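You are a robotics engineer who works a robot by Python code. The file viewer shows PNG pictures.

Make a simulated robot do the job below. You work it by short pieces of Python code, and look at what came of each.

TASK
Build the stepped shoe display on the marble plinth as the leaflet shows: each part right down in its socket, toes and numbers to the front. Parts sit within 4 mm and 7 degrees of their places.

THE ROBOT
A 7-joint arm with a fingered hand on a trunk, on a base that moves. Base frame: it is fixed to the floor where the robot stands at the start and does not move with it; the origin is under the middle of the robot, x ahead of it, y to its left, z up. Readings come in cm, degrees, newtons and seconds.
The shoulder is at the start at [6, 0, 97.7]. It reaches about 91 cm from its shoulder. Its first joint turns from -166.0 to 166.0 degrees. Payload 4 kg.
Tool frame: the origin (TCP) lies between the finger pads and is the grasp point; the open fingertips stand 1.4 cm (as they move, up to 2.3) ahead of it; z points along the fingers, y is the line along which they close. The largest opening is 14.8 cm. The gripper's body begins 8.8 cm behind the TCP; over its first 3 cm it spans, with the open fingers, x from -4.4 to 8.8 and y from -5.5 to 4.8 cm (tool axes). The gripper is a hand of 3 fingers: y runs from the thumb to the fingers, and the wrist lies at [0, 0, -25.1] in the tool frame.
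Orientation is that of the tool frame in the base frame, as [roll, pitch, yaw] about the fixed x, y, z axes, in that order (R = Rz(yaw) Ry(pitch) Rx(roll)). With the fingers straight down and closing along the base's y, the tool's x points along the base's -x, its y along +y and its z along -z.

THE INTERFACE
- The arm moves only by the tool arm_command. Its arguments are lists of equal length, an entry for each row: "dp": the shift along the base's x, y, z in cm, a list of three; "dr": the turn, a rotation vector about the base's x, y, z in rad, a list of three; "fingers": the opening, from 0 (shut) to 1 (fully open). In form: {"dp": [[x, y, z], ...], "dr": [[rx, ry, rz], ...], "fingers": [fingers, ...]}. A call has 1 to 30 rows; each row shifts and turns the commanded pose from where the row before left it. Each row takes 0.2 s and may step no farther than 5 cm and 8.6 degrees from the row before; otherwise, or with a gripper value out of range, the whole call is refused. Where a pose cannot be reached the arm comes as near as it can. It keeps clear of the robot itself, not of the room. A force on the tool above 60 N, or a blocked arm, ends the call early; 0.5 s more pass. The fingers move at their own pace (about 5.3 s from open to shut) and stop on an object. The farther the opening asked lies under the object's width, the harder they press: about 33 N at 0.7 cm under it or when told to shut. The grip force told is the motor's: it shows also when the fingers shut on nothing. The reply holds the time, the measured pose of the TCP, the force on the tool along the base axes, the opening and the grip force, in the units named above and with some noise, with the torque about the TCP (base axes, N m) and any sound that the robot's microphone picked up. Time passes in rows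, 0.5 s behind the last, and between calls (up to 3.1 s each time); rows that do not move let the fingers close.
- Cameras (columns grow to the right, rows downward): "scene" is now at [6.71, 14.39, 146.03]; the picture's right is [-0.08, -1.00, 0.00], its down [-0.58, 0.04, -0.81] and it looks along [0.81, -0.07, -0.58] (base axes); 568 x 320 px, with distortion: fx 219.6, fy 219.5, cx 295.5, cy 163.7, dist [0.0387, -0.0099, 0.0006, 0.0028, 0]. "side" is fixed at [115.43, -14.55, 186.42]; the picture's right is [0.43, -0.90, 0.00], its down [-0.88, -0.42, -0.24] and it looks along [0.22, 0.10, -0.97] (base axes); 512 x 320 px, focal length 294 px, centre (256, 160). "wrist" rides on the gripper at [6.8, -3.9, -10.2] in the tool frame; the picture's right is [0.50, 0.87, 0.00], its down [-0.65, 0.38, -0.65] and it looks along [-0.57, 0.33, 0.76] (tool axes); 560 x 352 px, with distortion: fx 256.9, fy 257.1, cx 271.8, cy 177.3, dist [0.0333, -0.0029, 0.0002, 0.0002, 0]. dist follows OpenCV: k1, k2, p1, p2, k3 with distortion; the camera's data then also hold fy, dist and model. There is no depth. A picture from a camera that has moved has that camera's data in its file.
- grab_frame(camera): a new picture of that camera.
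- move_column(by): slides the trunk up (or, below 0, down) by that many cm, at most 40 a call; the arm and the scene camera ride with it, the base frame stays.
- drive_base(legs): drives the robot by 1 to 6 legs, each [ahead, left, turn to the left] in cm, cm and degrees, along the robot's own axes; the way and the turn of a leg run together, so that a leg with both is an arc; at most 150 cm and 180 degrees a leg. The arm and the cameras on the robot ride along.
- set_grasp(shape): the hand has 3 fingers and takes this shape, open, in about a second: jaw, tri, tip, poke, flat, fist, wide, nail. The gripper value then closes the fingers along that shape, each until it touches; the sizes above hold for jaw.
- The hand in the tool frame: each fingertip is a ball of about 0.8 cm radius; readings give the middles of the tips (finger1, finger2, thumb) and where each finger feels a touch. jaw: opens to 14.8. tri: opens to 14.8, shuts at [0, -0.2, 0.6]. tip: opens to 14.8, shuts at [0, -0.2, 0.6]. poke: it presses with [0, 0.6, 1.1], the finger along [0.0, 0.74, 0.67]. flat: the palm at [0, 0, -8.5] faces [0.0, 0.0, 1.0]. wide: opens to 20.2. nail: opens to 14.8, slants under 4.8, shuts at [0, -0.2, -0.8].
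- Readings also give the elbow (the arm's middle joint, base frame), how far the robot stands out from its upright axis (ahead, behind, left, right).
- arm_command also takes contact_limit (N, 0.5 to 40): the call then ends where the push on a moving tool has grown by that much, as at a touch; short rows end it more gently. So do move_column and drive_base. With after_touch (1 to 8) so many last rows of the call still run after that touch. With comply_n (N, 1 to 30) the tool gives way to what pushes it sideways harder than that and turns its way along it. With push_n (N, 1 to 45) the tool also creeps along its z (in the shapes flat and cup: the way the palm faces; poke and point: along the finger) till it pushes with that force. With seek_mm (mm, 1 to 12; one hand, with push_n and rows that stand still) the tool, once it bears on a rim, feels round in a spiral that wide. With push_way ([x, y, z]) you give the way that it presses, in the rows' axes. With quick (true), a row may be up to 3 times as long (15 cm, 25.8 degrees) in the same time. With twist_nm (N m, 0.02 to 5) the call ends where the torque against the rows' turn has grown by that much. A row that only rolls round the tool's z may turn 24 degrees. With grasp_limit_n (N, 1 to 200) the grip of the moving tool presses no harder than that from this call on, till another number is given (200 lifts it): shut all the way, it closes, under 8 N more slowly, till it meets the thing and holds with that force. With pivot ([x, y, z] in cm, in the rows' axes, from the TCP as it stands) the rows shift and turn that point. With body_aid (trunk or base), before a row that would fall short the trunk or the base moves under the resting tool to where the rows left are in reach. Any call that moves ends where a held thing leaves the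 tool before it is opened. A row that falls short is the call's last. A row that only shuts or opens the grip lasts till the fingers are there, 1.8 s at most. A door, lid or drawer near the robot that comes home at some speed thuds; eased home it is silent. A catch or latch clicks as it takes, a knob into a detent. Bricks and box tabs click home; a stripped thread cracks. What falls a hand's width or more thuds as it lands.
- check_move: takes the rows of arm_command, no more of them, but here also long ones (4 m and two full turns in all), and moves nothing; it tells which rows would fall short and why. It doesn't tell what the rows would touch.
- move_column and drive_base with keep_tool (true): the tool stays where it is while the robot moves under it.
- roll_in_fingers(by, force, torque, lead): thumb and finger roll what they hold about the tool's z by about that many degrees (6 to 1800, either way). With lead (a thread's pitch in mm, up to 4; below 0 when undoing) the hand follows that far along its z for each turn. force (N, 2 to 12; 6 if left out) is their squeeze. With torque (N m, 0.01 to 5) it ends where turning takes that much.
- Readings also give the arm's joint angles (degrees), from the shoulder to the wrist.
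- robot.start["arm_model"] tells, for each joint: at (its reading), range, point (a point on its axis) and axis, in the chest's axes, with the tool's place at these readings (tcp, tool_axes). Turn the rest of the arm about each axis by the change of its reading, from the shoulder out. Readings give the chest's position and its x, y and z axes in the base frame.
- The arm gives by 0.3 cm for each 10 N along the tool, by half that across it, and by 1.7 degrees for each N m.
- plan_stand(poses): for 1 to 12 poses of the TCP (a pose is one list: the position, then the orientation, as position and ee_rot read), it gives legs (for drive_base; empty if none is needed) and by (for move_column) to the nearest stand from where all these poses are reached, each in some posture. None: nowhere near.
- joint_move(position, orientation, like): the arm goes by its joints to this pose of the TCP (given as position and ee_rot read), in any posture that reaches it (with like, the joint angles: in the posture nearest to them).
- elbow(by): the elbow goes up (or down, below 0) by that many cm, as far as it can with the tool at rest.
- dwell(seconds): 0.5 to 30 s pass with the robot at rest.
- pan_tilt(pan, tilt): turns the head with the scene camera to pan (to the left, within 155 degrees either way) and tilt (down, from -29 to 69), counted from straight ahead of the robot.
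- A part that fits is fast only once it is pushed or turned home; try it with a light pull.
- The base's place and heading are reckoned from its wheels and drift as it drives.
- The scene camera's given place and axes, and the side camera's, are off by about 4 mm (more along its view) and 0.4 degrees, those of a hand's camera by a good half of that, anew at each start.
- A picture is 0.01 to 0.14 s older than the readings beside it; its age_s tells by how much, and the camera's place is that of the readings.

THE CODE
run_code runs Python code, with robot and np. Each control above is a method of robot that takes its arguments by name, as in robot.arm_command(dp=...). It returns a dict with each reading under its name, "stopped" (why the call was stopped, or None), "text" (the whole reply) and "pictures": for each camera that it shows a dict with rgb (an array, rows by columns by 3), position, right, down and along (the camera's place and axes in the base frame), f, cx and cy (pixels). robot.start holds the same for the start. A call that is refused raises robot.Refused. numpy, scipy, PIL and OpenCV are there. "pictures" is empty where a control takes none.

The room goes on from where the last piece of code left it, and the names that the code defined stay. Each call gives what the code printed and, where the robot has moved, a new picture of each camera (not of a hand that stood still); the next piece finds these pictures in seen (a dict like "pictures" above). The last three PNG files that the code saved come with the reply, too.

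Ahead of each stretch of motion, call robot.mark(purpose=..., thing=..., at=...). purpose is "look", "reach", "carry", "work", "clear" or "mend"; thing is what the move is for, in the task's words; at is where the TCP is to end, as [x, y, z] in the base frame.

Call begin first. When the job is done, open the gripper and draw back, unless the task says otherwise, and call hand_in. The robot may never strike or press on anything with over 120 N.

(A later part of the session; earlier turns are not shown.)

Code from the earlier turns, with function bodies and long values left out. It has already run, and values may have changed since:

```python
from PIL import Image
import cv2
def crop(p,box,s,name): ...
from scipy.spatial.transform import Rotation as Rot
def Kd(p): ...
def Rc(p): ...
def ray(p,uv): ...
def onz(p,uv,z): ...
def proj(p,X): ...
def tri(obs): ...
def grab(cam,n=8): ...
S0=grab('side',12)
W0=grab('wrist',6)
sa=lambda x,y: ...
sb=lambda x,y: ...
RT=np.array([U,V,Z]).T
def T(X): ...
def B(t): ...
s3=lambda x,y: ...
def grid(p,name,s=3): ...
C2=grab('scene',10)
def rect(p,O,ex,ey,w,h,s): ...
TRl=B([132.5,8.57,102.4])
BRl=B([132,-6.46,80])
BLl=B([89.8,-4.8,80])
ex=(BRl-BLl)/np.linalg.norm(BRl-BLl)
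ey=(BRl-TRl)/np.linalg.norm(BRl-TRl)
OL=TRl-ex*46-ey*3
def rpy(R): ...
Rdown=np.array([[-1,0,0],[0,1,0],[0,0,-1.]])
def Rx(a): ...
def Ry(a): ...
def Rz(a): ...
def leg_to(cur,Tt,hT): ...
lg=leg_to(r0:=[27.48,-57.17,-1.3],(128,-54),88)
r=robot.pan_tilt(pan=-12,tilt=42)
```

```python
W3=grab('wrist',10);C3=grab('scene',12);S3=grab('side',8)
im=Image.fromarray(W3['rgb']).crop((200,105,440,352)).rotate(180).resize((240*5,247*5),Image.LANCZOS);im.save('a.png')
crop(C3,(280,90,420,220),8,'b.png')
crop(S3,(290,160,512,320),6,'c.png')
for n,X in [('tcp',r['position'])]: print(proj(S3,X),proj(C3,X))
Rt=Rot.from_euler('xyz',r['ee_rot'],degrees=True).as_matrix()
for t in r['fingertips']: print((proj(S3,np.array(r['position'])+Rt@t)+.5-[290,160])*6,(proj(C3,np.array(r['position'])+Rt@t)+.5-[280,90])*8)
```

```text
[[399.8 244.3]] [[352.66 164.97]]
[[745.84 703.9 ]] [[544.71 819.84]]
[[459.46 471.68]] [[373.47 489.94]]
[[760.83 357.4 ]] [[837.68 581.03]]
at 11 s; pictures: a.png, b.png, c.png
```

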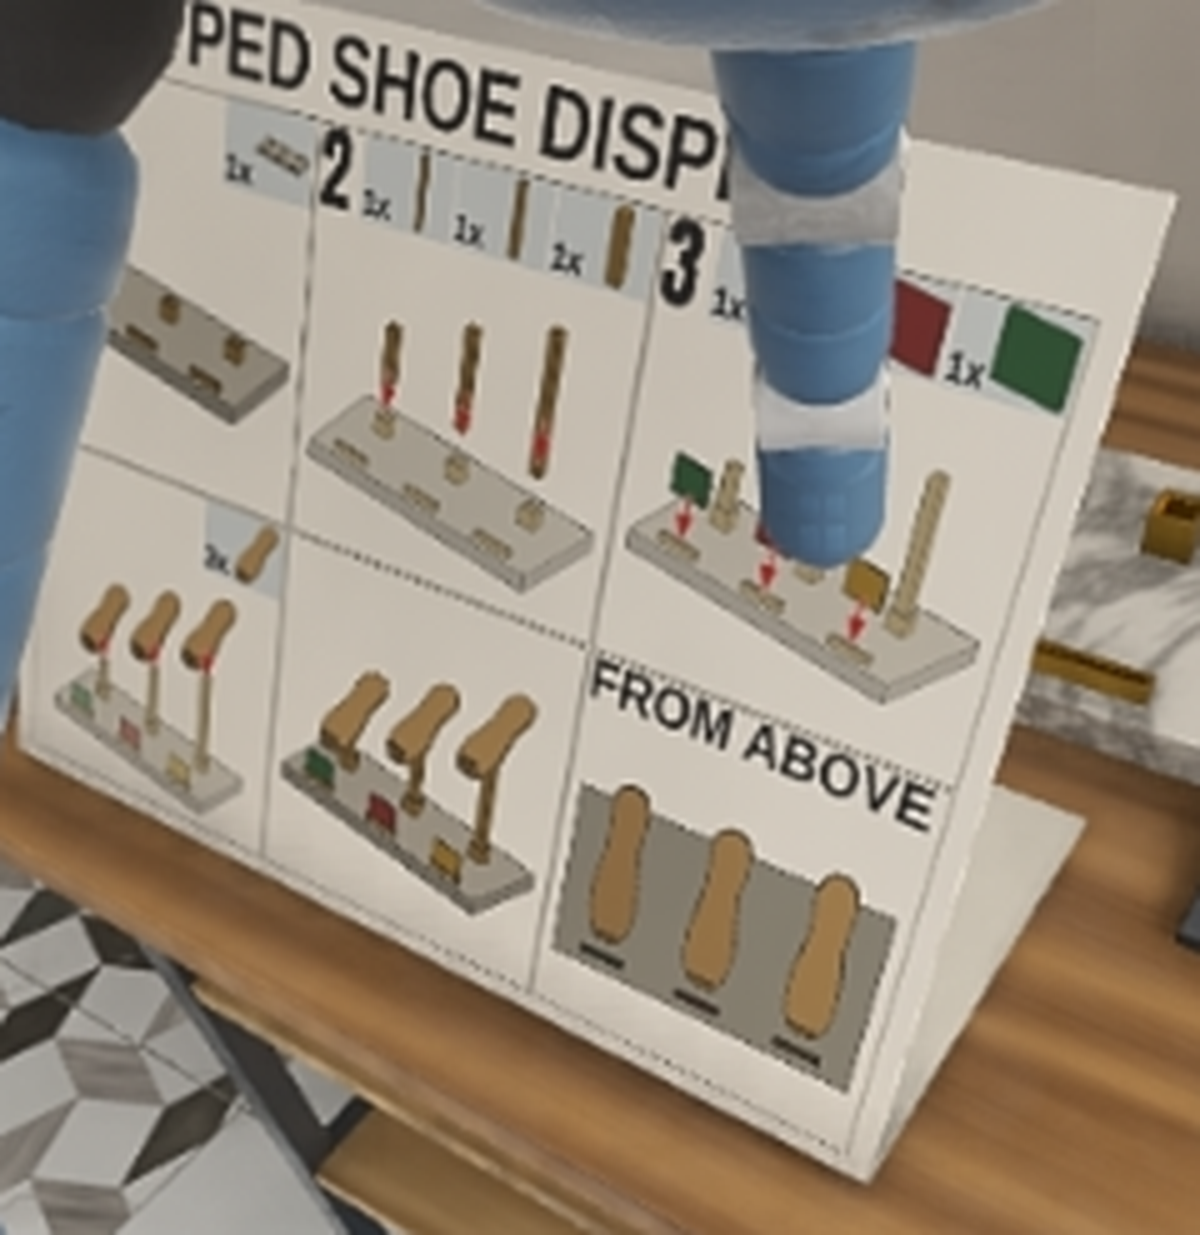

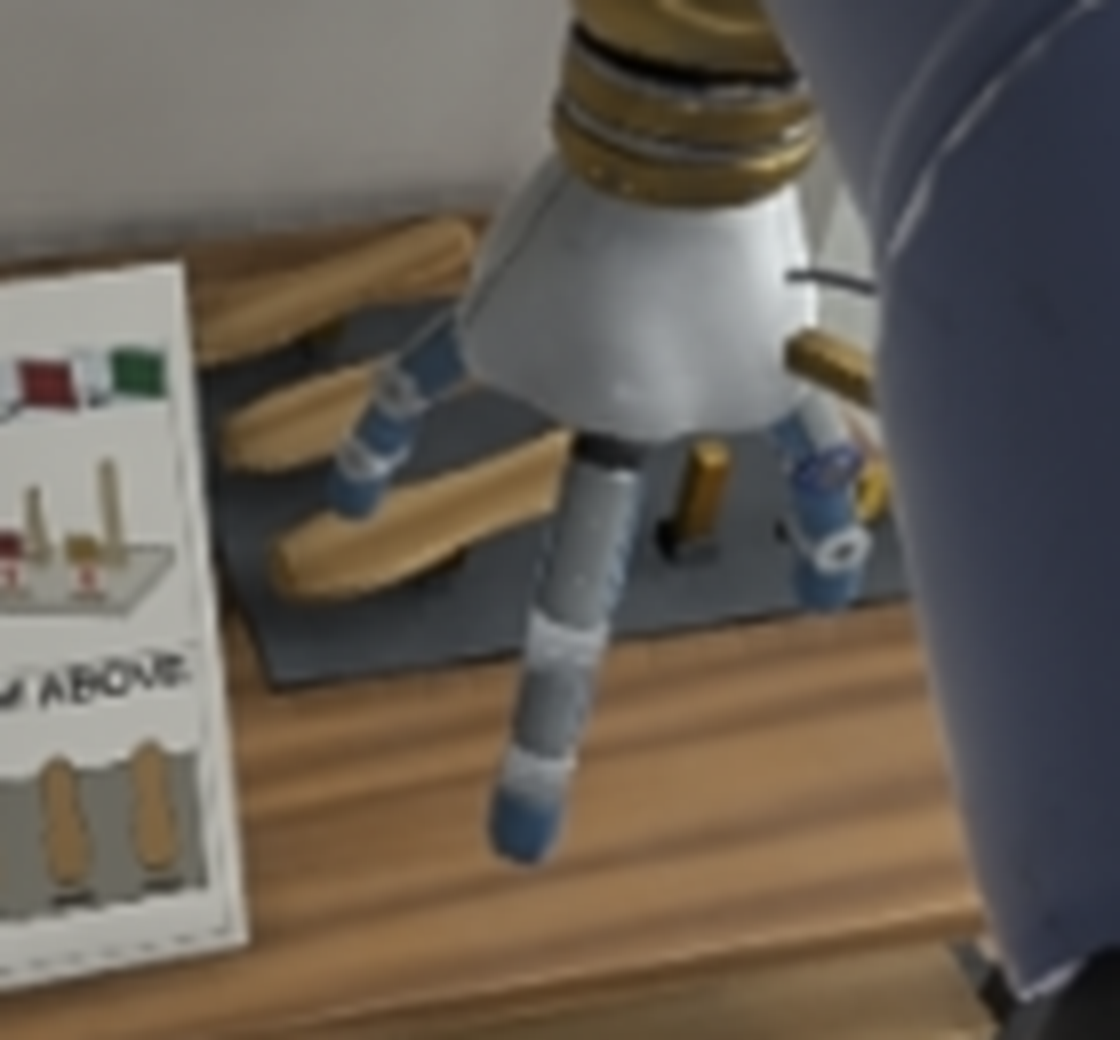

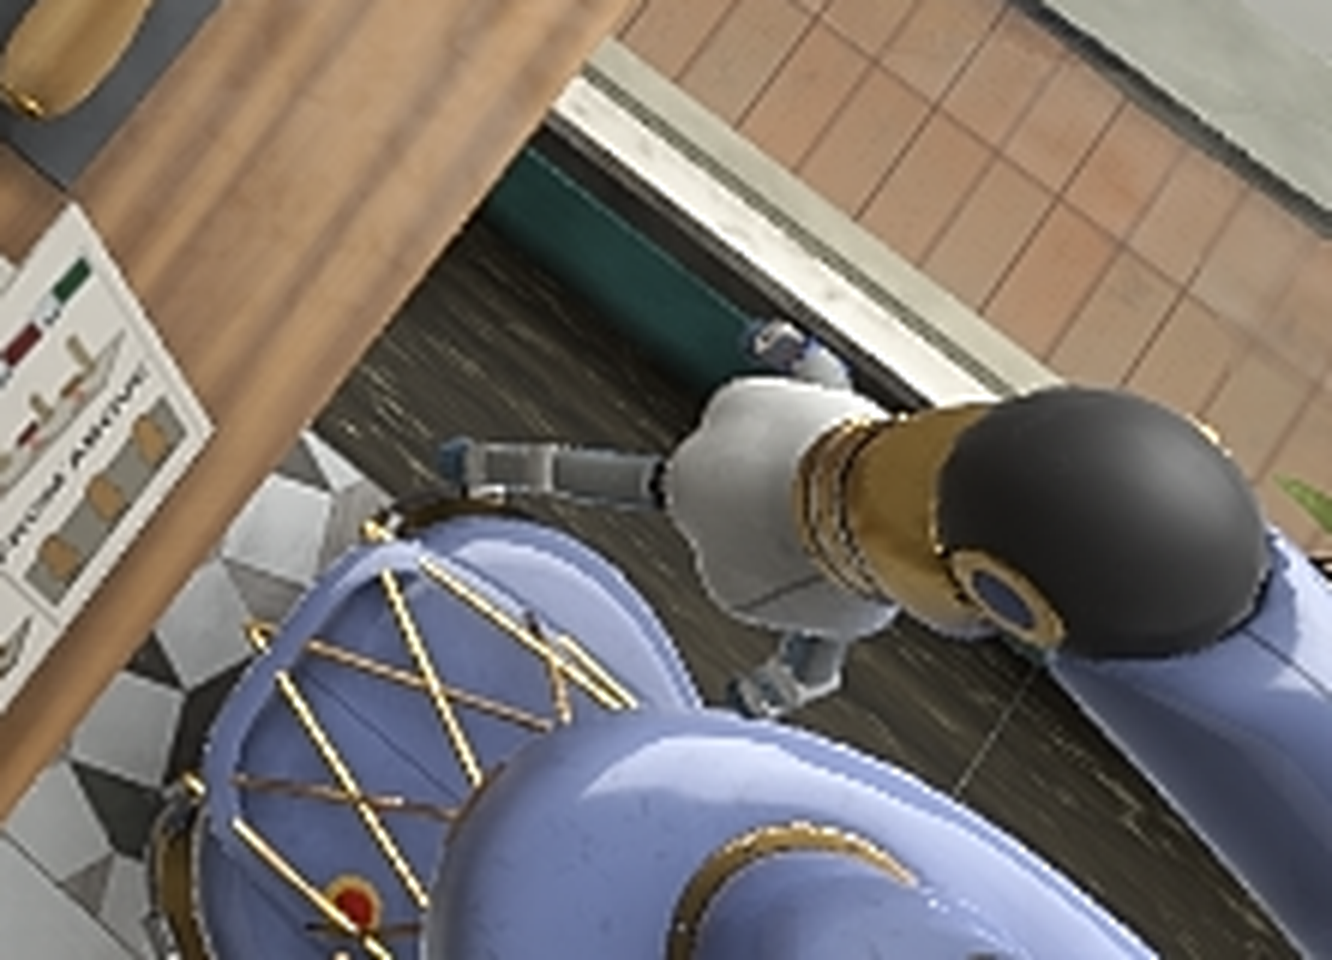

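```python
sc=lambda x,y:(290+x/6-.5,160+y/6-.5)
rb=r['robot x, y, heading']
def inrob(X): return Rz(rb[2]).T@(np.array(X)-[rb[0],rb[1],0])
for uv,z in [((375,525),10),((255,628),10),((188,778),10),((150,860),10),((430,497),10),((320,570),22),((230,690),22),((650,615),15),((560,735),75),((465,815),75),((425,910),75),((700,708),75)]:
    print(uv,z,inrob(onz(S3,sc(*uv),z)))
for uv in [(250,127),(375,122),(230,22),(290,72)]: print('w',T(onz(W3,uv,80)))
for uv,z in [((173,247),79),((400,207),79),((230,301),10),((380,268),10),((214,277),55),((388,241),55),((124,3),136),((290,0),136)]: print('c',T(onz(C3,uv,z)))
for n,uv,z in [('postS',(742,343),87.5),('postM',(555,167),92.5),('postL',(667,215),97.5),('hS',(722,372),81.5),('hM',(543,230),81.5),('hL',(632,298),81.5),('Y0',(775,305),85),('Y1',(806,269),85),('G0',(679,240),85),('G1',(709,203),85),('R0',(589,170),85),('R1',(618,134),85)]:
    print(n,T(onz(S0,sa(*uv),z)))
AM=robot.start['arm_model']
q0=np.array(AM['at']);AP=np.array(AM['point']);AA=np.array(AM['axis']);AA/=np.linalg.norm(AA,axis=1)[:,None];QR=np.array(AM['range'])
def fk(q):
    R=np.eye(3);t=np.zeros(3);pts=[]
    for i in range(7):
        pts.append(R@AP[i]+t)
        Ri=Rot.from_rotvec(AA[i]*np.radians(q[i]-q0[i])).as_matrix()
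        t=t+R@(AP[i]-Ri@AP[i]);R=R@Ri
    return R@np.array(AM['tcp'])+t,R@np.array(AM['tool_axes']).T,np.array(pts)
p,R,pts=fk(r['joint angles']);Rch=np.array(r['chest axes']).T
print(Rch@p+r['chest position'],r['position'],rpy(Rch@R))
for q4 in [2,10,20,30,40,60]:
    q=q0.copy();q[3]=q4;pts=fk(q)[2];print(q4,np.linalg.norm(pts[5]-pts[1]))
print(fk(np.zeros(7)))
```

```text
(375, 525) 10 [ 19.52 -16.58  10.  ]
(255, 628) 10 [22.68 -1.62 10.  ]
(188, 778) 10 [19.51 12.99 10.  ]
(150, 860) 10 [17.93 20.82 10.  ]
(430, 497) 10 [ 17.   -22.12  10.  ]
(320, 570) 22 [24.16 -8.23 22.  ]
(230, 690) 22 [24.22  4.97 22.  ]
(650, 615) 15 [ -3.12 -25.66  15.  ]
(560, 735) 75 [21.44 -2.79 75.  ]
(465, 815) 75 [23.19  4.41 75.  ]
(425, 910) 75 [22.03 10.06 75.  ]
(700, 708) 75 [15.98 -9.39 75.  ]
w [132.61  -3.02  80.  ]
w [114.03 -13.93  80.  ]
w [141.57 -16.1   80.  ]
w [131.21 -14.33  80.  ]
c [85.02 -9.54 79.  ]
c [162.58 -13.33  79.  ]
c [89.23 -5.14 10.  ]
c [176.21  -9.12  10.  ]
c [ 91.67 -10.98  55.  ]
c [164.74 -13.98  55.  ]
c [ 86.23  33.48 136.  ]
c [132.95  31.45 136.  ]
postS [162.89  13.11  87.5 ]
postM [163.88  35.38  92.5 ]
postL [163.55  24.24  97.5 ]
hS [162.18  13.01  81.5 ]
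hM [163.37  35.    81.5 ]
hL [162.99  24.05  81.5 ]
Y0 [169.05  12.87  85.  ]
Y1 [173.82  12.64  85.  ]
G0 [168.88  23.61  85.  ]
G1 [173.75  23.6   85.  ]
R0 [169.48  34.54  85.  ]
R1 [174.28  34.63  85.  ]
[128.09 -50.92 110.3 ] [128.68, -48.19, 109.69] [np.float64(179.85704849149113), np.float64(1.4108210943703814), np.float64(-104.96796961334275)]
2 66.11764480803946
10 66.38572681521224
20 66.2661893179238
30 65.64252608519271
40 64.51948935521162
60 60.81326894613942
(array([ 1.09, -0.01, 90.93]), array([[-0.  , -1.  , -0.03],
       [ 1.  , -0.  , -0.  ],
       [ 0.  , -0.03,  1.  ]]), array([[  3.89,   0.  , -16.29],
       [  3.47,  -0.01,  -0.11],
       [  3.21,  -0.01,   9.99],
       [  6.24,  -0.  ,  33.64],
       [  2.32,  -0.  ,  43.89],
       [  1.75,  -0.01,  65.87],
       [  1.56,  -0.01,  72.87]]))
at 11 s; pictures: none, as the robot has not moved
```

```python
print(inrob(C3['position']))
for z in (70,75,80,85):
    print(z,inrob(onz(C3,(322,290),z)),inrob(onz(C3,(295,298),z)),inrob(onz(S3,sc(465,815),z)))
def lean(a,az):
    # wrist displaced toward azimuth az (T frame) by angle a
    ax=np.cross([0,0,1.],[np.cos(np.radians(az)),np.sin(np.radians(az)),0])
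    return Rot.from_rotvec(ax*np.radians(a)).as_matrix()
def pose(t,R): return [float(a) for a in list(B(t))+rpy(RT@R)]
def after(legs):
    x,y,h=rb
    for a,l,t in legs:
        tt=np.radians(t);Vm=np.eye(2) if abs(tt)<1e-6 else np.array([[np.sin(tt),-(1-np.cos(tt))],[1-np.cos(tt),np.sin(tt)]])/tt
        d=Rz(h)[:2,:2]@Vm@[a,l];x+=d[0];y+=d[1];h+=t
    return T([x,y,0])[:2],h+13
for a in (0,8,12,16,20,25,30):
    rr=robot.plan_stand(poses=[pose([171.5,33,85],lean(a,-112)@Rz(180)@Rdown)])
    print(a,rr['text'].replace('\n',' '),after(rr['legs']) if rr.get('legs') else None)
for v in (22,24,26,28,30,32):
    rr=robot.plan_stand(poses=[pose([145,v,90],Rz(90)@Rdown)])
    print(v,rr['text'].replace('\n',' '),after(rr['legs']) if rr.get('legs') else None)
crop(C3,(160,180,420,320),5,'a.png')
```

```text
[  2.5   13.51 144.72]
70 [24.98  0.38 70.  ] [24.59  8.97 70.  ] [21.26  3.99 70.  ]
75 [23.48  1.26 75.  ] [23.11  9.27 75.  ] [23.19  4.41 75.  ]
80 [21.97  2.14 80.  ] [21.63  9.57 80.  ] [25.12  4.83 80.  ]
85 [20.47  3.02 85.  ] [20.15  9.88 85.  ] [27.05  5.25 85.  ]
0 legs: None by: None None
8 legs: [[22.5, -15.0, 0.0]] by: 10.0 (array([142.99, -32.9 ]), 88.0)
12 legs: [[22.5, -15.0, 0.0]] by: 10.0 (array([142.99, -32.9 ]), 88.0)
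16 legs: [[22.5, -15.0, 0.0]] by: 10.0 (array([142.99, -32.9 ]), 88.0)
20 legs: [[22.5, -15.0, 0.0]] by: 10.0 (array([142.99, -32.9 ]), 88.0)
25 legs: [[22.5, -15.0, 0.0]] by: 10.0 (array([142.99, -32.9 ]), 88.0)
30 legs: [[22.5, -15.0, 0.0]] by: 10.0 (array([142.99, -32.9 ]), 88.0)
22 legs: [[22.5, -7.5, 0.0]] by: 0.0 (array([135.49, -32.64]), 88.0)
24 legs: [[22.5, -7.5, 0.0]] by: 10.0 (array([135.49, -32.64]), 88.0)
26 legs: [[22.5, -15.0, 0.0]] by: 10.0 (array([142.99, -32.9 ]), 88.0)
28 legs: [[22.5, -15.0, 0.0]] by: 10.0 (array([142.99, -32.9 ]), 88.0)
30 legs: [[22.5, -15.0, 0.0]] by: 10.0 (array([142.99, -32.9 ]), 88.0)
32 legs: [[22.5, -15.0, 0.0]] by: 10.0 (array([142.99, -32.9 ]), 88.0)
at 11 s; pictures: scene, wrist, side, a.png
```

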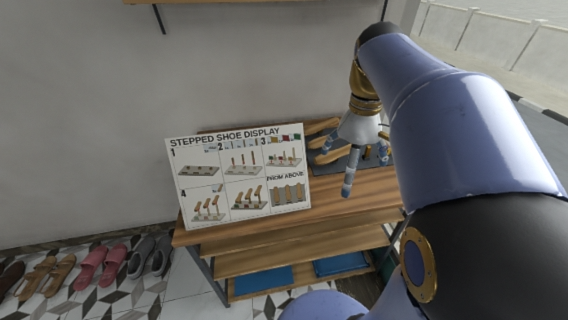

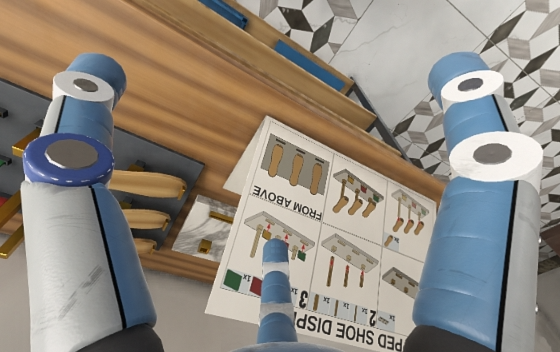

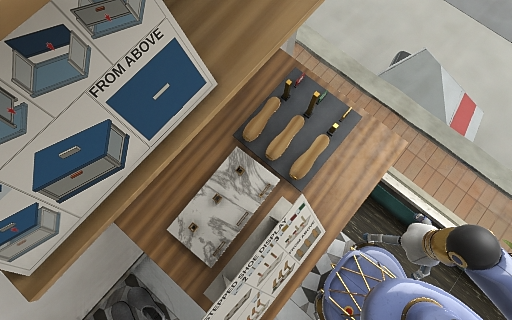

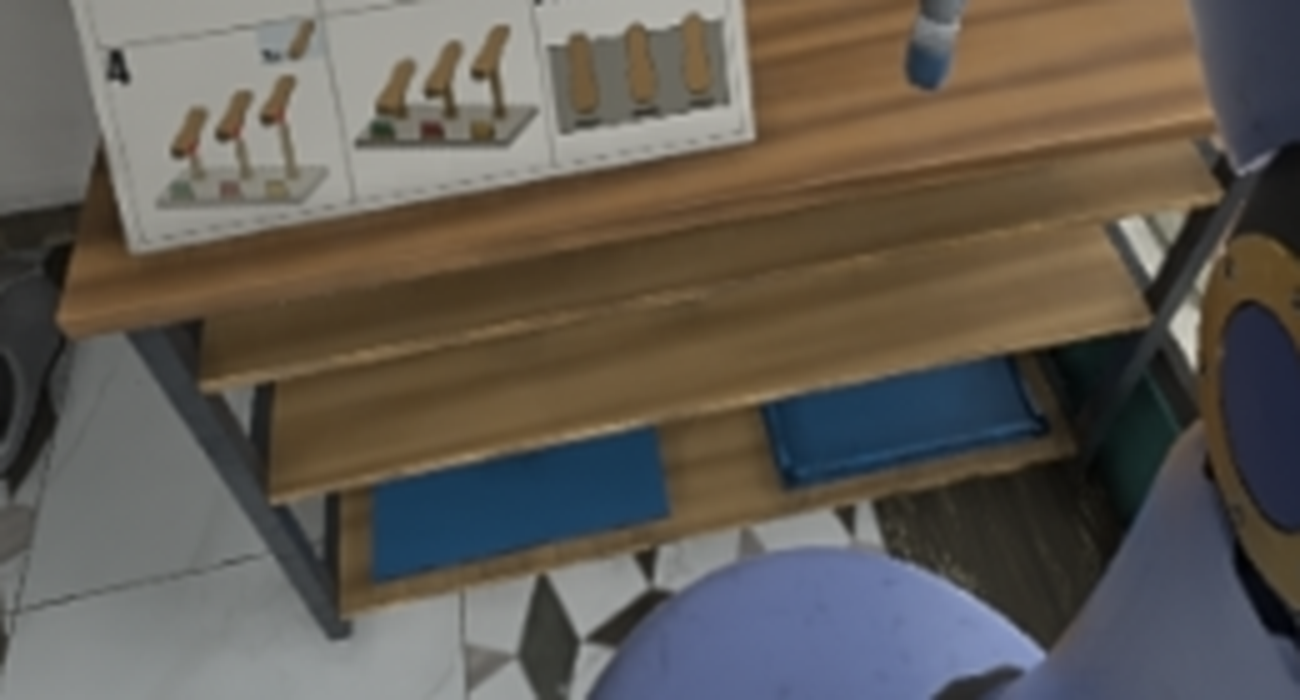

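```python
robot.mark(purpose="reach",thing="short post on the mat",at=[float(a) for a in B([148,3,127])])
r=robot.move_column(by=17)
print(r['text'])
lg=leg_to(r['robot x, y, heading'],(139,-34.6),88);print(lg)
r=robot.drive_base(legs=[lg])
print(r['text']);rb=r['robot x, y, heading'];print(T(list(rb[:2])+[0]))
```

```text
t: 13.8
position: [128.66, -48.22, 126.52]
ee_rot: [179.8, -0.1, -105.0]
force: [0.5, -0.6, -0.3]
torque: [0.0, -0.01, 0.0]
finger_gap: 14.79
grasp_force: 0.0
shape: jaw
fingertips: [[7.13, 4.07, 0.58], [-7.14, 4.11, 0.62], [0.0, -8.2, 0.61]]
joint angles: [18.2, -6.9, 3.3, 98.2, 0.6, 88.9, -105.0]
elbow: [112.62, -76.18, 148.64]
trunk travel left (down, up): [-58.2, 0.8]
robot x, y, heading: [111.61, -82.07, 75.0]
stands out: [45.2, 29.6, 32.2, 32.3]
chest position: [111.58, -81.85, 114.73]
chest axes: [[0.2595, 0.9657, 0.0], [-0.9657, 0.2595, 0.0001], [0.0, 0.0, 1.0]]
head pan, tilt: [-12.1, 42.1]
[20.6588463664384, -11.074587037874057, 0.0]
t: 16.4
position: [144.86, -31.28, 126.56]
ee_rot: [179.8, 0.0, -105.1]
force: [-0.4, 0.1, 0.0]
torque: [0.05, -0.04, 0.05]
finger_gap: 14.79
grasp_force: 0.0
shape: jaw
fingertips: [[7.13, 4.07, 0.58], [-7.14, 4.11, 0.62], [0.0, -8.2, 0.61]]
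joint angles: [18.2, -6.9, 3.3, 97.9, 0.6, 89.0, -105.0]
elbow: [128.82, -59.62, 148.63]
trunk travel left (down, up): [-58.2, 0.8]
robot x, y, heading: [127.77, -65.19, 74.8]
stands out: [45.2, 33.9, 32.3, 32.7]
chest position: [127.69, -65.01, 114.6]
chest axes: [[0.2602, 0.9655, 0.0], [-0.9655, 0.2602, -0.0001], [-0.0001, 0.0, 1.0]]
head pan, tilt: [-12.1, 42.1]
[139.16 -34.78   0.  ]
at 16 s; pictures: scene, wrist, side
```

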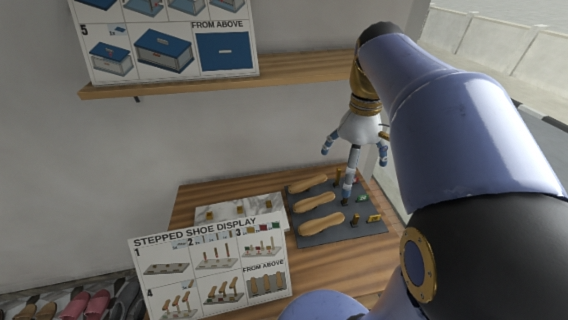

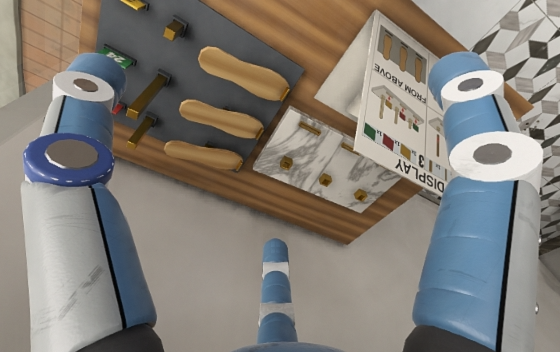

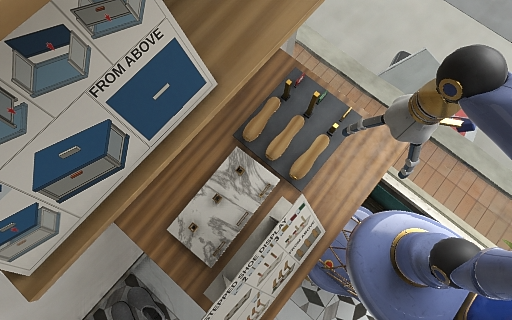

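```python
def toT(p):
    p=dict(p)
    for k in ['position','right','down','along']: p[k]=T(p[k])
    u,s,vt=np.linalg.svd(Rc(p));M=u@vt
    p['right'],p['down'],p['along']=M
    return p
def G(cam,n=10): return toT(grab(cam,n))
rr=robot.grab_frame(camera='wrist');print(rr.keys(),rr['text'])
for i in range(3):
    p=robot.grab_frame(camera='wrist')['pictures']['wrist'];print(p['position'],p['along']*100)
w4=G('wrist');c4=G('scene');s4=G('side');s0=toT(S0);w3=toT(W3)
def zoom(p,box,s,name,gamma=1.0,lines=None,pts=None,ret=False):
    x0,y0,x1,y1=box
    a=p['rgbf'].astype(np.float32)
    M=np.array([[1/s,0,x0+.5/s-.5],[0,1/s,y0+.5/s-.5]])
    im=cv2.warpAffine(a,M,(int((x1-x0)*s),int((y1-y0)*s)),flags=cv2.INTER_CUBIC|cv2.WARP_INVERSE_MAP)
    im=(255*(np.clip(im,0,255)/255)**gamma).astype(np.uint8).copy()
    f=lambda X:((proj(p,X)+.5-[x0,y0])*s-.5)
    for L,c in (lines or []):
        for seg in L:
            seg=np.array(seg,float)
            if ((seg-p['position'])@p['along']).min()<1: continue
            q=(f(seg)*16).round().astype(np.int32);cv2.polylines(im,[q],False,c,1,cv2.LINE_AA,4)
    for X in (pts if pts is not None else []):
        q=f(X)[0];cv2.circle(im,(int(q[0]*16),int(q[1]*16)),40,(255,0,0),-1,cv2.LINE_AA,4)
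    if ret: return im
    Image.fromarray(im).save(name)
    return lambda x,y:(x0+(x+.5)/s-.5,y0+(y+.5)/s-.5)
za=zoom(w4,(90,0,310,180),6,'a.png',.8)
zb=zoom(w4,(245,95,405,220),8,'b.png',.8)
zc=zoom(c4,(275,155,395,255),10,'c.png',.8)
```

```text
dict_keys(['stopped', 'text', 'taken', 'pictures']) taken
[146.85 -38.97 136.73] [-16.94  63.21 -75.61]
[146.85 -38.97 136.73] [-16.94  63.21 -75.61]
[146.85 -38.97 136.73] [-16.94  63.21 -75.61]
at 16 s; pictures: a.png, b.png, c.png
```

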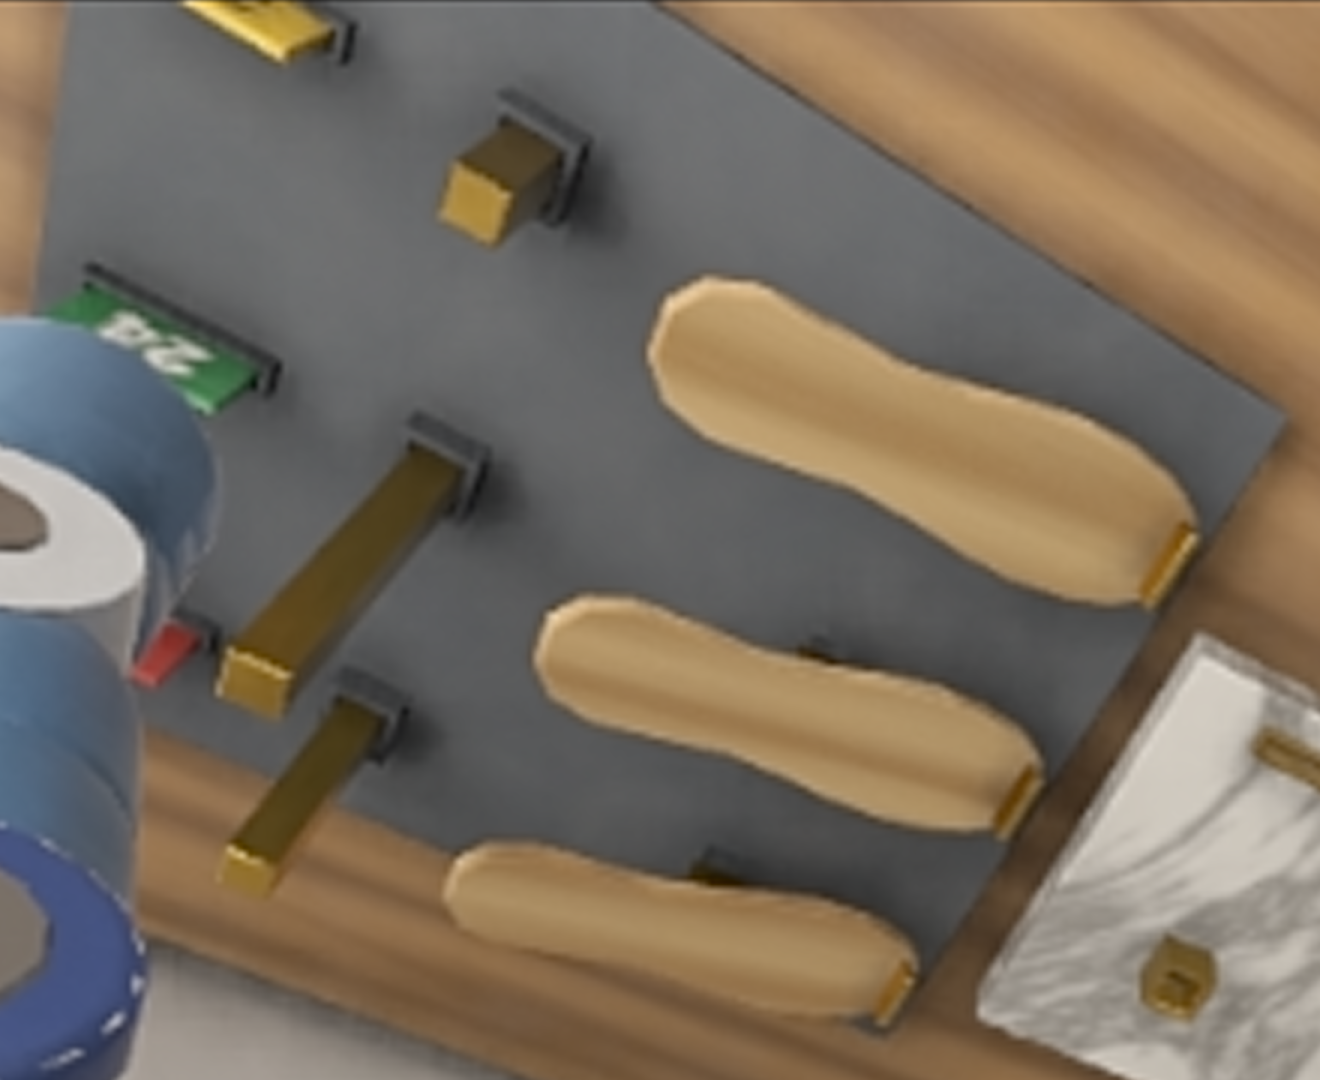

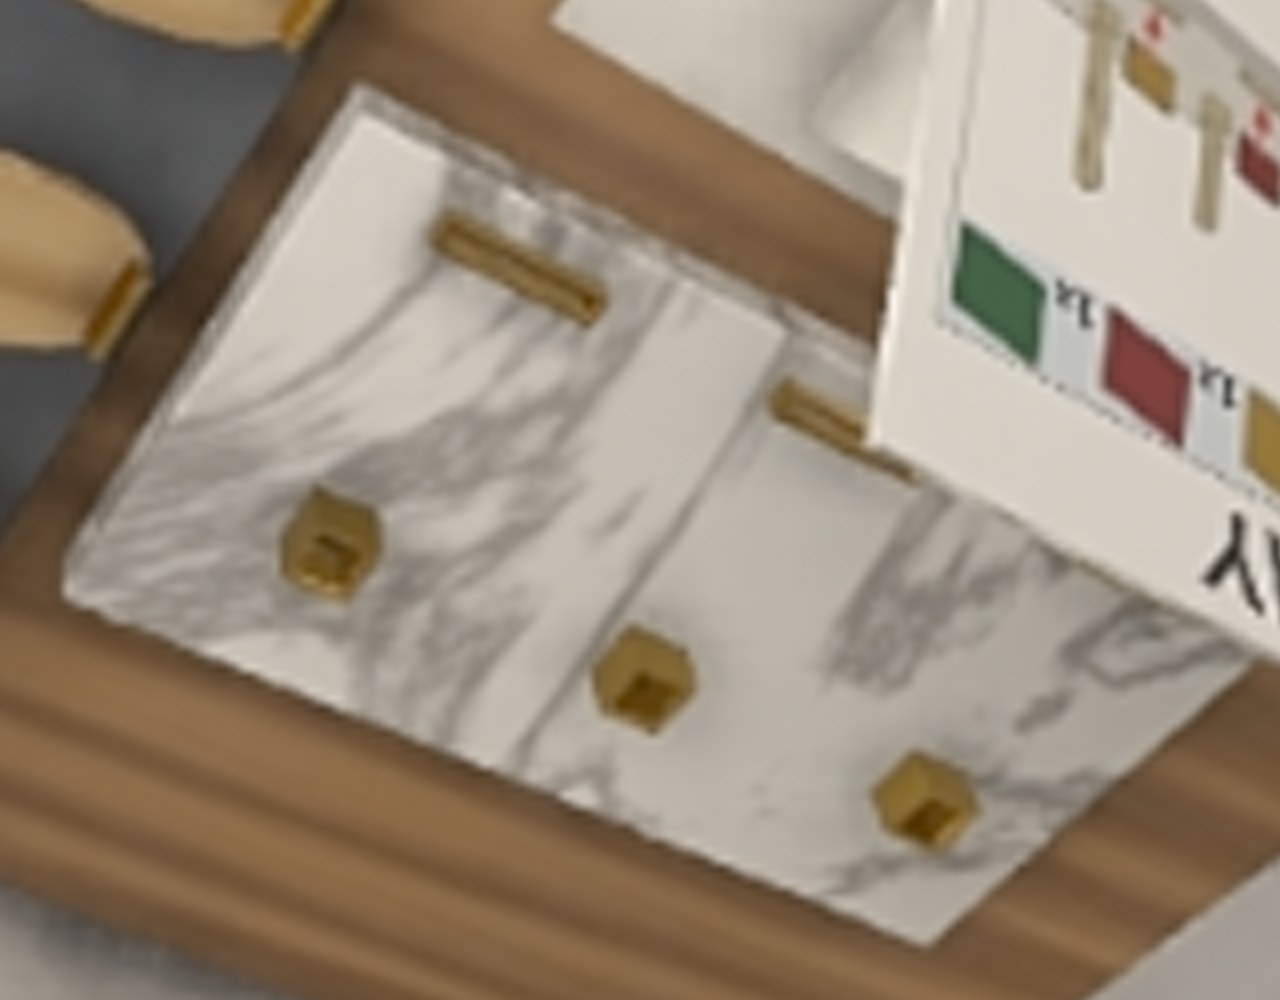

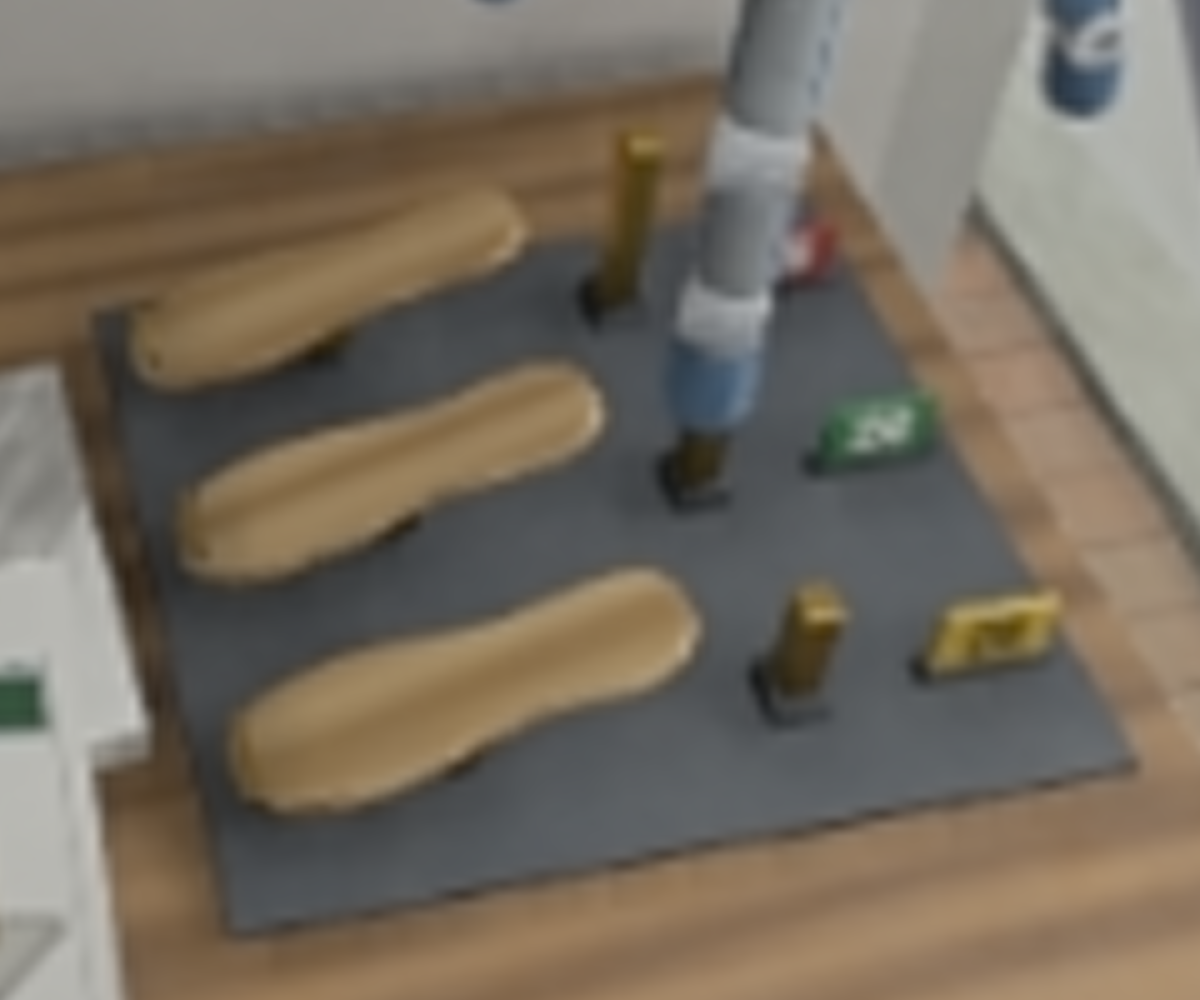

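```python
from scipy.optimize import least_squares
def adj(p,d):
    q=dict(p);Rr=Rot.from_rotvec(np.radians(d[3:6])).as_matrix()
    q['position']=p['position']+d[:3]
    for k in ['right','down','along']: q[k]=Rr@p[k]
    return q
OB={
'S':dict(w=za(476,201),c=zc(820,603),s=sa(742,343)),
'L':dict(w=za(255,682),s=sa(667,215)),
'M':dict(w=za(247,871),c=zc(642,146),s=sa(555,167)),
'matFL':dict(w=za(1287,416),c=zc(228,932),s=s3(903,573)),
'matBL':dict(w=za(884,1040),c=zc(92,311),s=s3(698,405)),
'matFR':dict(c=zc(1138,760),s=s3(1086,349)),
'plFR':dict(w=zb(366,113),c=zc(148,735),s=s3(841,538)),
'plBR':dict(w=zb(66,597),c=zc(55,362),s=s3(710,439)),
'plBL':dict(w=zb(928,946),s=s3(500,688)),
'k3':dict(w=zb(329,562),s=sa(360,520)),
'k2':dict(w=zb(645,697),s=sa(268,632)),
'k1':dict(w=zb(928,820),s=sa(172,747)),
'leafTR':dict(w=zb(866,441),s=s3(907,582)),
'heel1':dict(w=za(655,325),c=zc(699,618),s=sa(707,379)),
'heel2':dict(w=za(540,632),c=zc(603,398),s=sa(607,303)),
'heel3':dict(w=za(447,872),c=zc(524,222),s=sa(511,229)),
'toe1':dict(w=za(1172,570),c=zc(240,770),s=sa(577,551)),
}
cams=dict(w=w4,c=c4,s=s0);names=list(OB)
X0=np.array([tri([(cams[k],uv) for k,uv in OB[n].items()])[0] for n in names])
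def res(x):
    cs=dict(w=adj(w4,x[:6]),c=adj(c4,x[6:12]),s=adj(s0,x[12:18]));X=x[18:].reshape(-1,3);e=[]
    for n,Xi in zip(names,X):
        for k,uv in OB[n].items(): e+=list((proj(cs[k],Xi)[0]-uv)/.4)
    e+=list(x[:3]/.2)+list(x[3:6]/.2)+list(x[6:9]/.4)+list(x[9:12]/.4)+list(x[12:15]/[2,2,.5])+list(x[15:18]/[.4,.4,1.5])
    return np.array(e)
so=least_squares(res,np.r_[np.zeros(18),X0.ravel()]);print(so.cost,so.x[:18].reshape(3,6))
PT=dict(zip(names,so.x[18:].reshape(-1,3)))
for n in names: print(n,PT[n])
dS=so.x[12:18];dC=so.x[6:12]
c4a=adj(c4,dC)
for uv,z in [((79,99),135),((250,85),135),((350,78),135),((79,92),137.7)]: print('shelf',onz(c4a,uv,z))
for uv in [(180,186),(346,162)]: print('back',onz(c4a,uv,80))
# arm model in T frame
def state(rr):
    return T(np.array(rr['position'])),RT.T@Rot.from_euler('xyz',rr['ee_rot'],degrees=True).as_matrix()
def calib(rr):
    global Rm,tm
    p,R=state(rr);pf,Rf,_=fk(rr['joint angles']);Rm=R@Rf.T;tm=p-Rm@pf
calib(r)
def FK(q):
    p,R,pts=fk(q);return Rm@p+tm,Rm@R,pts@Rm.T+tm
print(FK(r['joint angles']),T(r['elbow']))
```

```text
22.942528031601643 [[ 0.01 -0.01 -0.    0.02  0.01 -0.02]
 [ 0.01  0.03  0.01  0.06 -0.08  0.12]
 [-0.83  0.25 -0.02 -0.12  0.08 -0.5 ]]
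S [162.48  12.74  86.61]
L [162.95  23.95  96.9 ]
M [163.52  35.26  91.66]
matFL [136.9    8.43  79.68]
matBL [138.36  41.75  79.82]
matFR [174.94   6.88  80.06]
plFR [135.42  16.91  81.33]
plBR [135.46  37.2   81.52]
plBL [96.98 37.51 81.32]
k3 [128.93  30.35  83.29]
k2 [116.14  30.45  83.18]
k1 [103.51  30.57  83.26]
leafTR [131.18   8.64 105.51]
heel1 [156.99  13.13  87.54]
heel2 [157.51  24.37  87.51]
heel3 [158.09  35.66  87.39]
toe1 [138.6   13.66  83.27]
shelf [ 84.2  35.1 135. ]
shelf [128.33  34.39 135.  ]
shelf [159.6   32.07 135.  ]
shelf [ 86.7   32.66 137.7 ]
back [88.23 53.94 80.  ]
back [175.68  50.63  80.  ]
(array([148.18,   2.11, 126.56]), array([[-0.04, -1.  , -0.  ],
       [-1.  ,  0.04,  0.  ],
       [ 0.  ,  0.  , -1.  ]]), array([[139.11, -28.58,  98.53],
       [139.12, -28.57, 114.72],
       [138.69, -29.7 , 124.74],
       [138.76, -28.87, 148.57],
       [141.8 , -18.91, 152.04],
       [148.27,   2.1 , 151.63],
       [148.25,   2.1 , 144.63]])) [138.93 -29.11 148.63]
at 16 s; pictures: none, as the robot has not moved
```

```python
for rr,w in ((robot.start,toT(W0)),(r,w4)):
    p,R=state(rr);print(R.T@(w['position']-p),(Rc(w)@R).ravel()*100)
from scipy.spatial.transform import Slerp
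from scipy.ndimage import gaussian_filter1d
last=r;fing=1.0
def plan(wps,f=None,vmax=3.5,wmax=7.0,start=None,smooth=2.0,nmin=2):
    p0,R0=start if start is not None else cur()
    Ps=[p0]+[np.array(w[0],float) for w in wps];Rs=[R0]
    for w in wps: Rs.append(Rs[-1] if w[1] is None else w[1])
    L=[max(np.linalg.norm(Ps[i+1]-Ps[i])/vmax,np.degrees(Rot.from_matrix(Rs[i+1]@Rs[i].T).magnitude())/wmax,1e-4) for i in range(len(wps))]
    cs=np.r_[0,np.cumsum(L)];N=600;ss=np.linspace(0,cs[-1],N)
    PP=np.array([np.interp(ss,cs,[p[k] for p in Ps]) for k in range(3)]).T
    if len(wps)>1 and smooth>0:
        sg=min(smooth/vmax/cs[-1]*N,N/5)
        ext=np.r_[2*PP[0]-PP[:0:-1],PP,2*PP[-1]-PP[-2::-1]]
        PP=gaussian_filter1d(ext,sg,axis=0)[N-1:2*N-1]
    sl=Slerp(cs,Rot.from_matrix(np.array(Rs)))
    n=max(nmin,int(np.ceil(cs[-1]))+2)
    w=np.minimum(1,np.minimum(np.arange(1,n+1),np.arange(n,0,-1))/3.);sk=np.r_[0,np.cumsum(w)]/w.sum()*cs[-1];sk=np.clip(sk,0,cs[-1])
    Pk=np.array([np.interp(sk,ss,PP[:,k]) for k in range(3)]).T;Rk=sl(sk)
    dp=[[float(a) for a in B(Pk[i+1]-Pk[i])] for i in range(n)]
    dr=[[float(a) for a in B((Rk[i+1]*Rk[i].inv()).as_rotvec())] for i in range(n)]
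    return dict(dp=dp,dr=dr,fingers=[float(fing if f is None else f)]*n)
def cur(): return state(last)
def show(rr):
    p,R=state(rr)
    print('t',rr['t'],'stopped',rr['stopped'],'| TCP',p,'z',R[:,2]*100,'x',R[:,0]*100,'| F',T(rr['force']),'Tq',T(rr['torque']),'gap',rr['finger_gap'],'grip',rr['grasp_force'])
    print('   q',rr['joint angles'],'elbow',T(rr['elbow']),'tips',rr['fingertips'],'base',rr['robot x, y, heading'],'chest',rr['chest position'])
    for l in rr['text'].split('\n'):
        if l.split(':')[0] not in ('t','position','ee_rot','force','torque','finger_gap','grasp_force','shape','fingertips','joint angles','elbow','trunk travel left (down, up)','robot x, y, heading','stands out','chest position','chest axes','head pan, tilt'): print('   >>',l)
def cmd(rows,**kw):
    global last,fing
    last=robot.arm_command(**rows,**kw);fing=rows['fingers'][-1];show(last);return last
def go(wps,f=None,vmax=3.5,wmax=7.0,smooth=2.0,nmin=2,**kw): return cmd(plan(wps,f,vmax,wmax,None,smooth,nmin),**kw)
def chk(wps):
    p,R=cur();dp=[];dr=[]
    for q,Rq in wps:
        q=np.array(q,float);dp.append([float(a) for a in B(q-p)]);dr.append([float(a) for a in B(Rot.from_matrix(Rq@R.T).as_rotvec())]);p,R=q,Rq
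    print(robot.check_move(dp=dp,dr=dr,fingers=[fing]*len(dp))['text'])
def mark(pu,th,at): robot.mark(purpose=pu,thing=th,at=[round(float(a),1) for a in B(at)])
for a in (0,5,8,10,12):
    Ra=lean(a,-90)@Rdown
    print(a,'S:');chk([([162.5,12.7,95],Ra),([162.5,12.7,86],Ra),([140,25,100],Ra),([103.5,30.6,91],Ra),([103.5,30.6,87.5],Ra)])
    print(a,'M:');chk([([163.5,30,102],Ra),([163.5,35.3,95],Ra),([163.5,35.3,91],Ra)])
```

```text
[  6.93  -4.12 -10.2 ] [ 49.98  86.61   0.06 -65.48  37.84 -65.42 -56.69  32.66  75.63]
[  6.91  -3.89 -10.18] [ 50.07  86.56   0.22 -65.48  38.04 -65.31 -56.62  32.56  75.73]
0 S:
would fall short: row 4, 5 (row 4: the arm is stretched; short by 4.5 cm and 0.0 degrees; no clear posture reaches the last pose from here; it does with the base 10.0 cm ahead and 0.0 to the left; it does with the tool turned by [25.0, 16.0, 0.0] degrees about the base axes; with body_aid the robot looks for a place from which the rows are in reach)
fingertips at the last pose, as now bent (base frame): [[101.8, 12.0, 86.9], [115.6, 8.8, 86.9], [105.9, -1.6, 86.9]]
0 M:
would fall short: row 2, 3 (row 2: the arm is stretched; short by 4.4 cm and 0.0 degrees; no clear posture reaches the last pose from here; it does with the base 10.0 cm ahead and 0.0 to the left; it does with the tool turned by [29.0, -7.0, 0.0] degrees about the base axes; with body_aid the robot looks for a place from which the rows are in reach)
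fingertips at the last pose, as now bent (base frame): [[161.3, 3.0, 90.4], [175.1, -0.1, 90.4], [165.5, -10.5, 90.4]]
5 S:
would fall short: row 4, 5 (row 4: the arm is stretched; short by 1.2 cm and 0.0 degrees; no clear posture reaches the last pose from here; it does with the base 10.0 cm ahead and 0.0 to the left; it does with the tool turned by [13.0, 8.0, 1.0] degrees about the base axes; with body_aid the robot looks for a place from which the rows are in reach)
fingertips at the last pose, as now bent (base frame): [[101.8, 12.0, 87.3], [115.6, 8.8, 87.3], [106.0, -1.5, 86.2]]
5 M:
every row is in reach
fingertips at the last pose, as now bent (base frame): [[161.3, 3.1, 90.8], [175.1, -0.1, 90.8], [165.5, -10.5, 89.7]]
8 S:
every row is in reach
fingertips at the last pose, as now bent (base frame): [[101.8, 12.0, 87.5], [115.6, 8.8, 87.5], [106.0, -1.5, 85.8]]
8 M:
every row is in reach
fingertips at the last pose, as now bent (base frame): [[161.3, 3.1, 91.0], [175.2, -0.1, 91.0], [165.5, -10.4, 89.3]]
10 S:
every row is in reach
fingertips at the last pose, as now bent (base frame): [[101.8, 12.0, 87.6], [115.6, 8.8, 87.6], [106.0, -1.4, 85.5]]
10 M:
every row is in reach
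fingertips at the last pose, as now bent (base frame): [[161.3, 3.1, 91.1], [175.2, -0.1, 91.1], [165.5, -10.3, 89.0]]
12 S:
every row is in reach
fingertips at the last pose, as now bent (base frame): [[101.8, 12.0, 87.8], [115.6, 8.8, 87.8], [106.0, -1.3, 85.2]]
12 M:
every row is in reach
fingertips at the last pose, as now bent (base frame): [[161.3, 3.1, 91.3], [175.1, -0.1, 91.3], [165.5, -10.2, 88.7]]
at 16 s; pictures: scene, wrist, side
```

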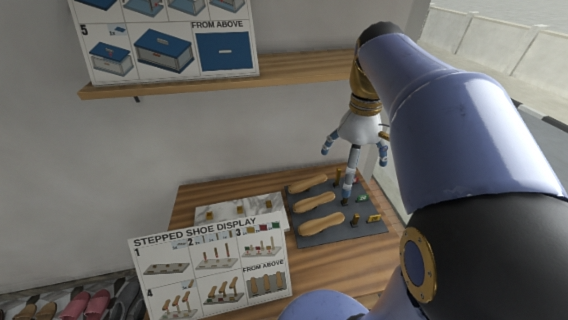

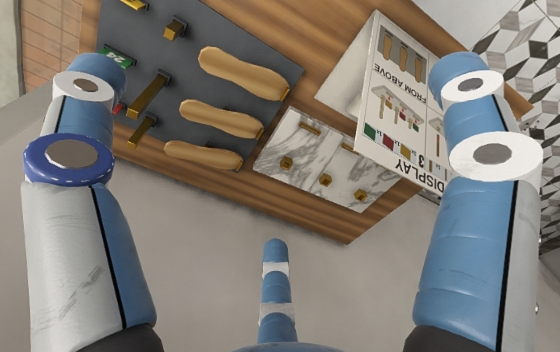

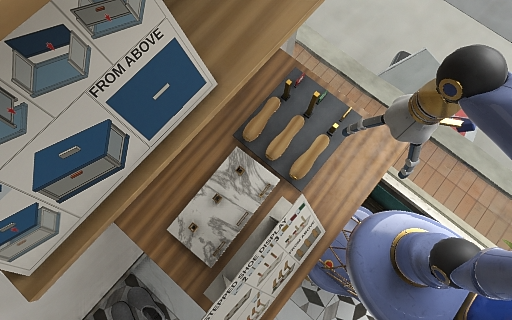

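```python
MY=-2.4;PY=-0.4
Rg=Rz(MY)@lean(9,-90)@Rdown
mark("reach","short post",[162.5,12.8,86])
go([([162.5,12.6,98],Rg)],f=4.0/14.8,vmax=2.5,wmax=5.5)
w5=G('wrist');LOG=[(robot.start,toT(W0)),(r,w4),(last,w5)]
za=zoom(w5,(0,0,560,352),3,'a.png',.8)
s5=G('side');c5=G('scene')
zoom(s5,(280,70,420,190),8,'b.png',.8)
```

```text
t 20.7 stopped None | TCP [162.54  12.42  97.94] z [  0.5   15.29 -98.82] x [-99.9    4.36   0.17] | F [ 0.89 -0.31 -0.7 ] Tq [-0.   -0.04  0.01] gap 3.96 grip 0.0
   q [23.1, 27.2, -8.3, 108.1, 13.4, 38.0, -40.0] elbow [147.33 -12.18 142.93] tips [[2.35, 1.39, 0.55], [-2.41, 1.35, 0.58], [-0.06, -2.75, 0.55]] base [127.76, -65.2, 74.8] chest [127.68, -65.02, 114.6]
   >> joints allow a turn about the tool's z of: [250.0, -190.0]
at 21 s; pictures: scene, wrist, side, a.png, b.png
```

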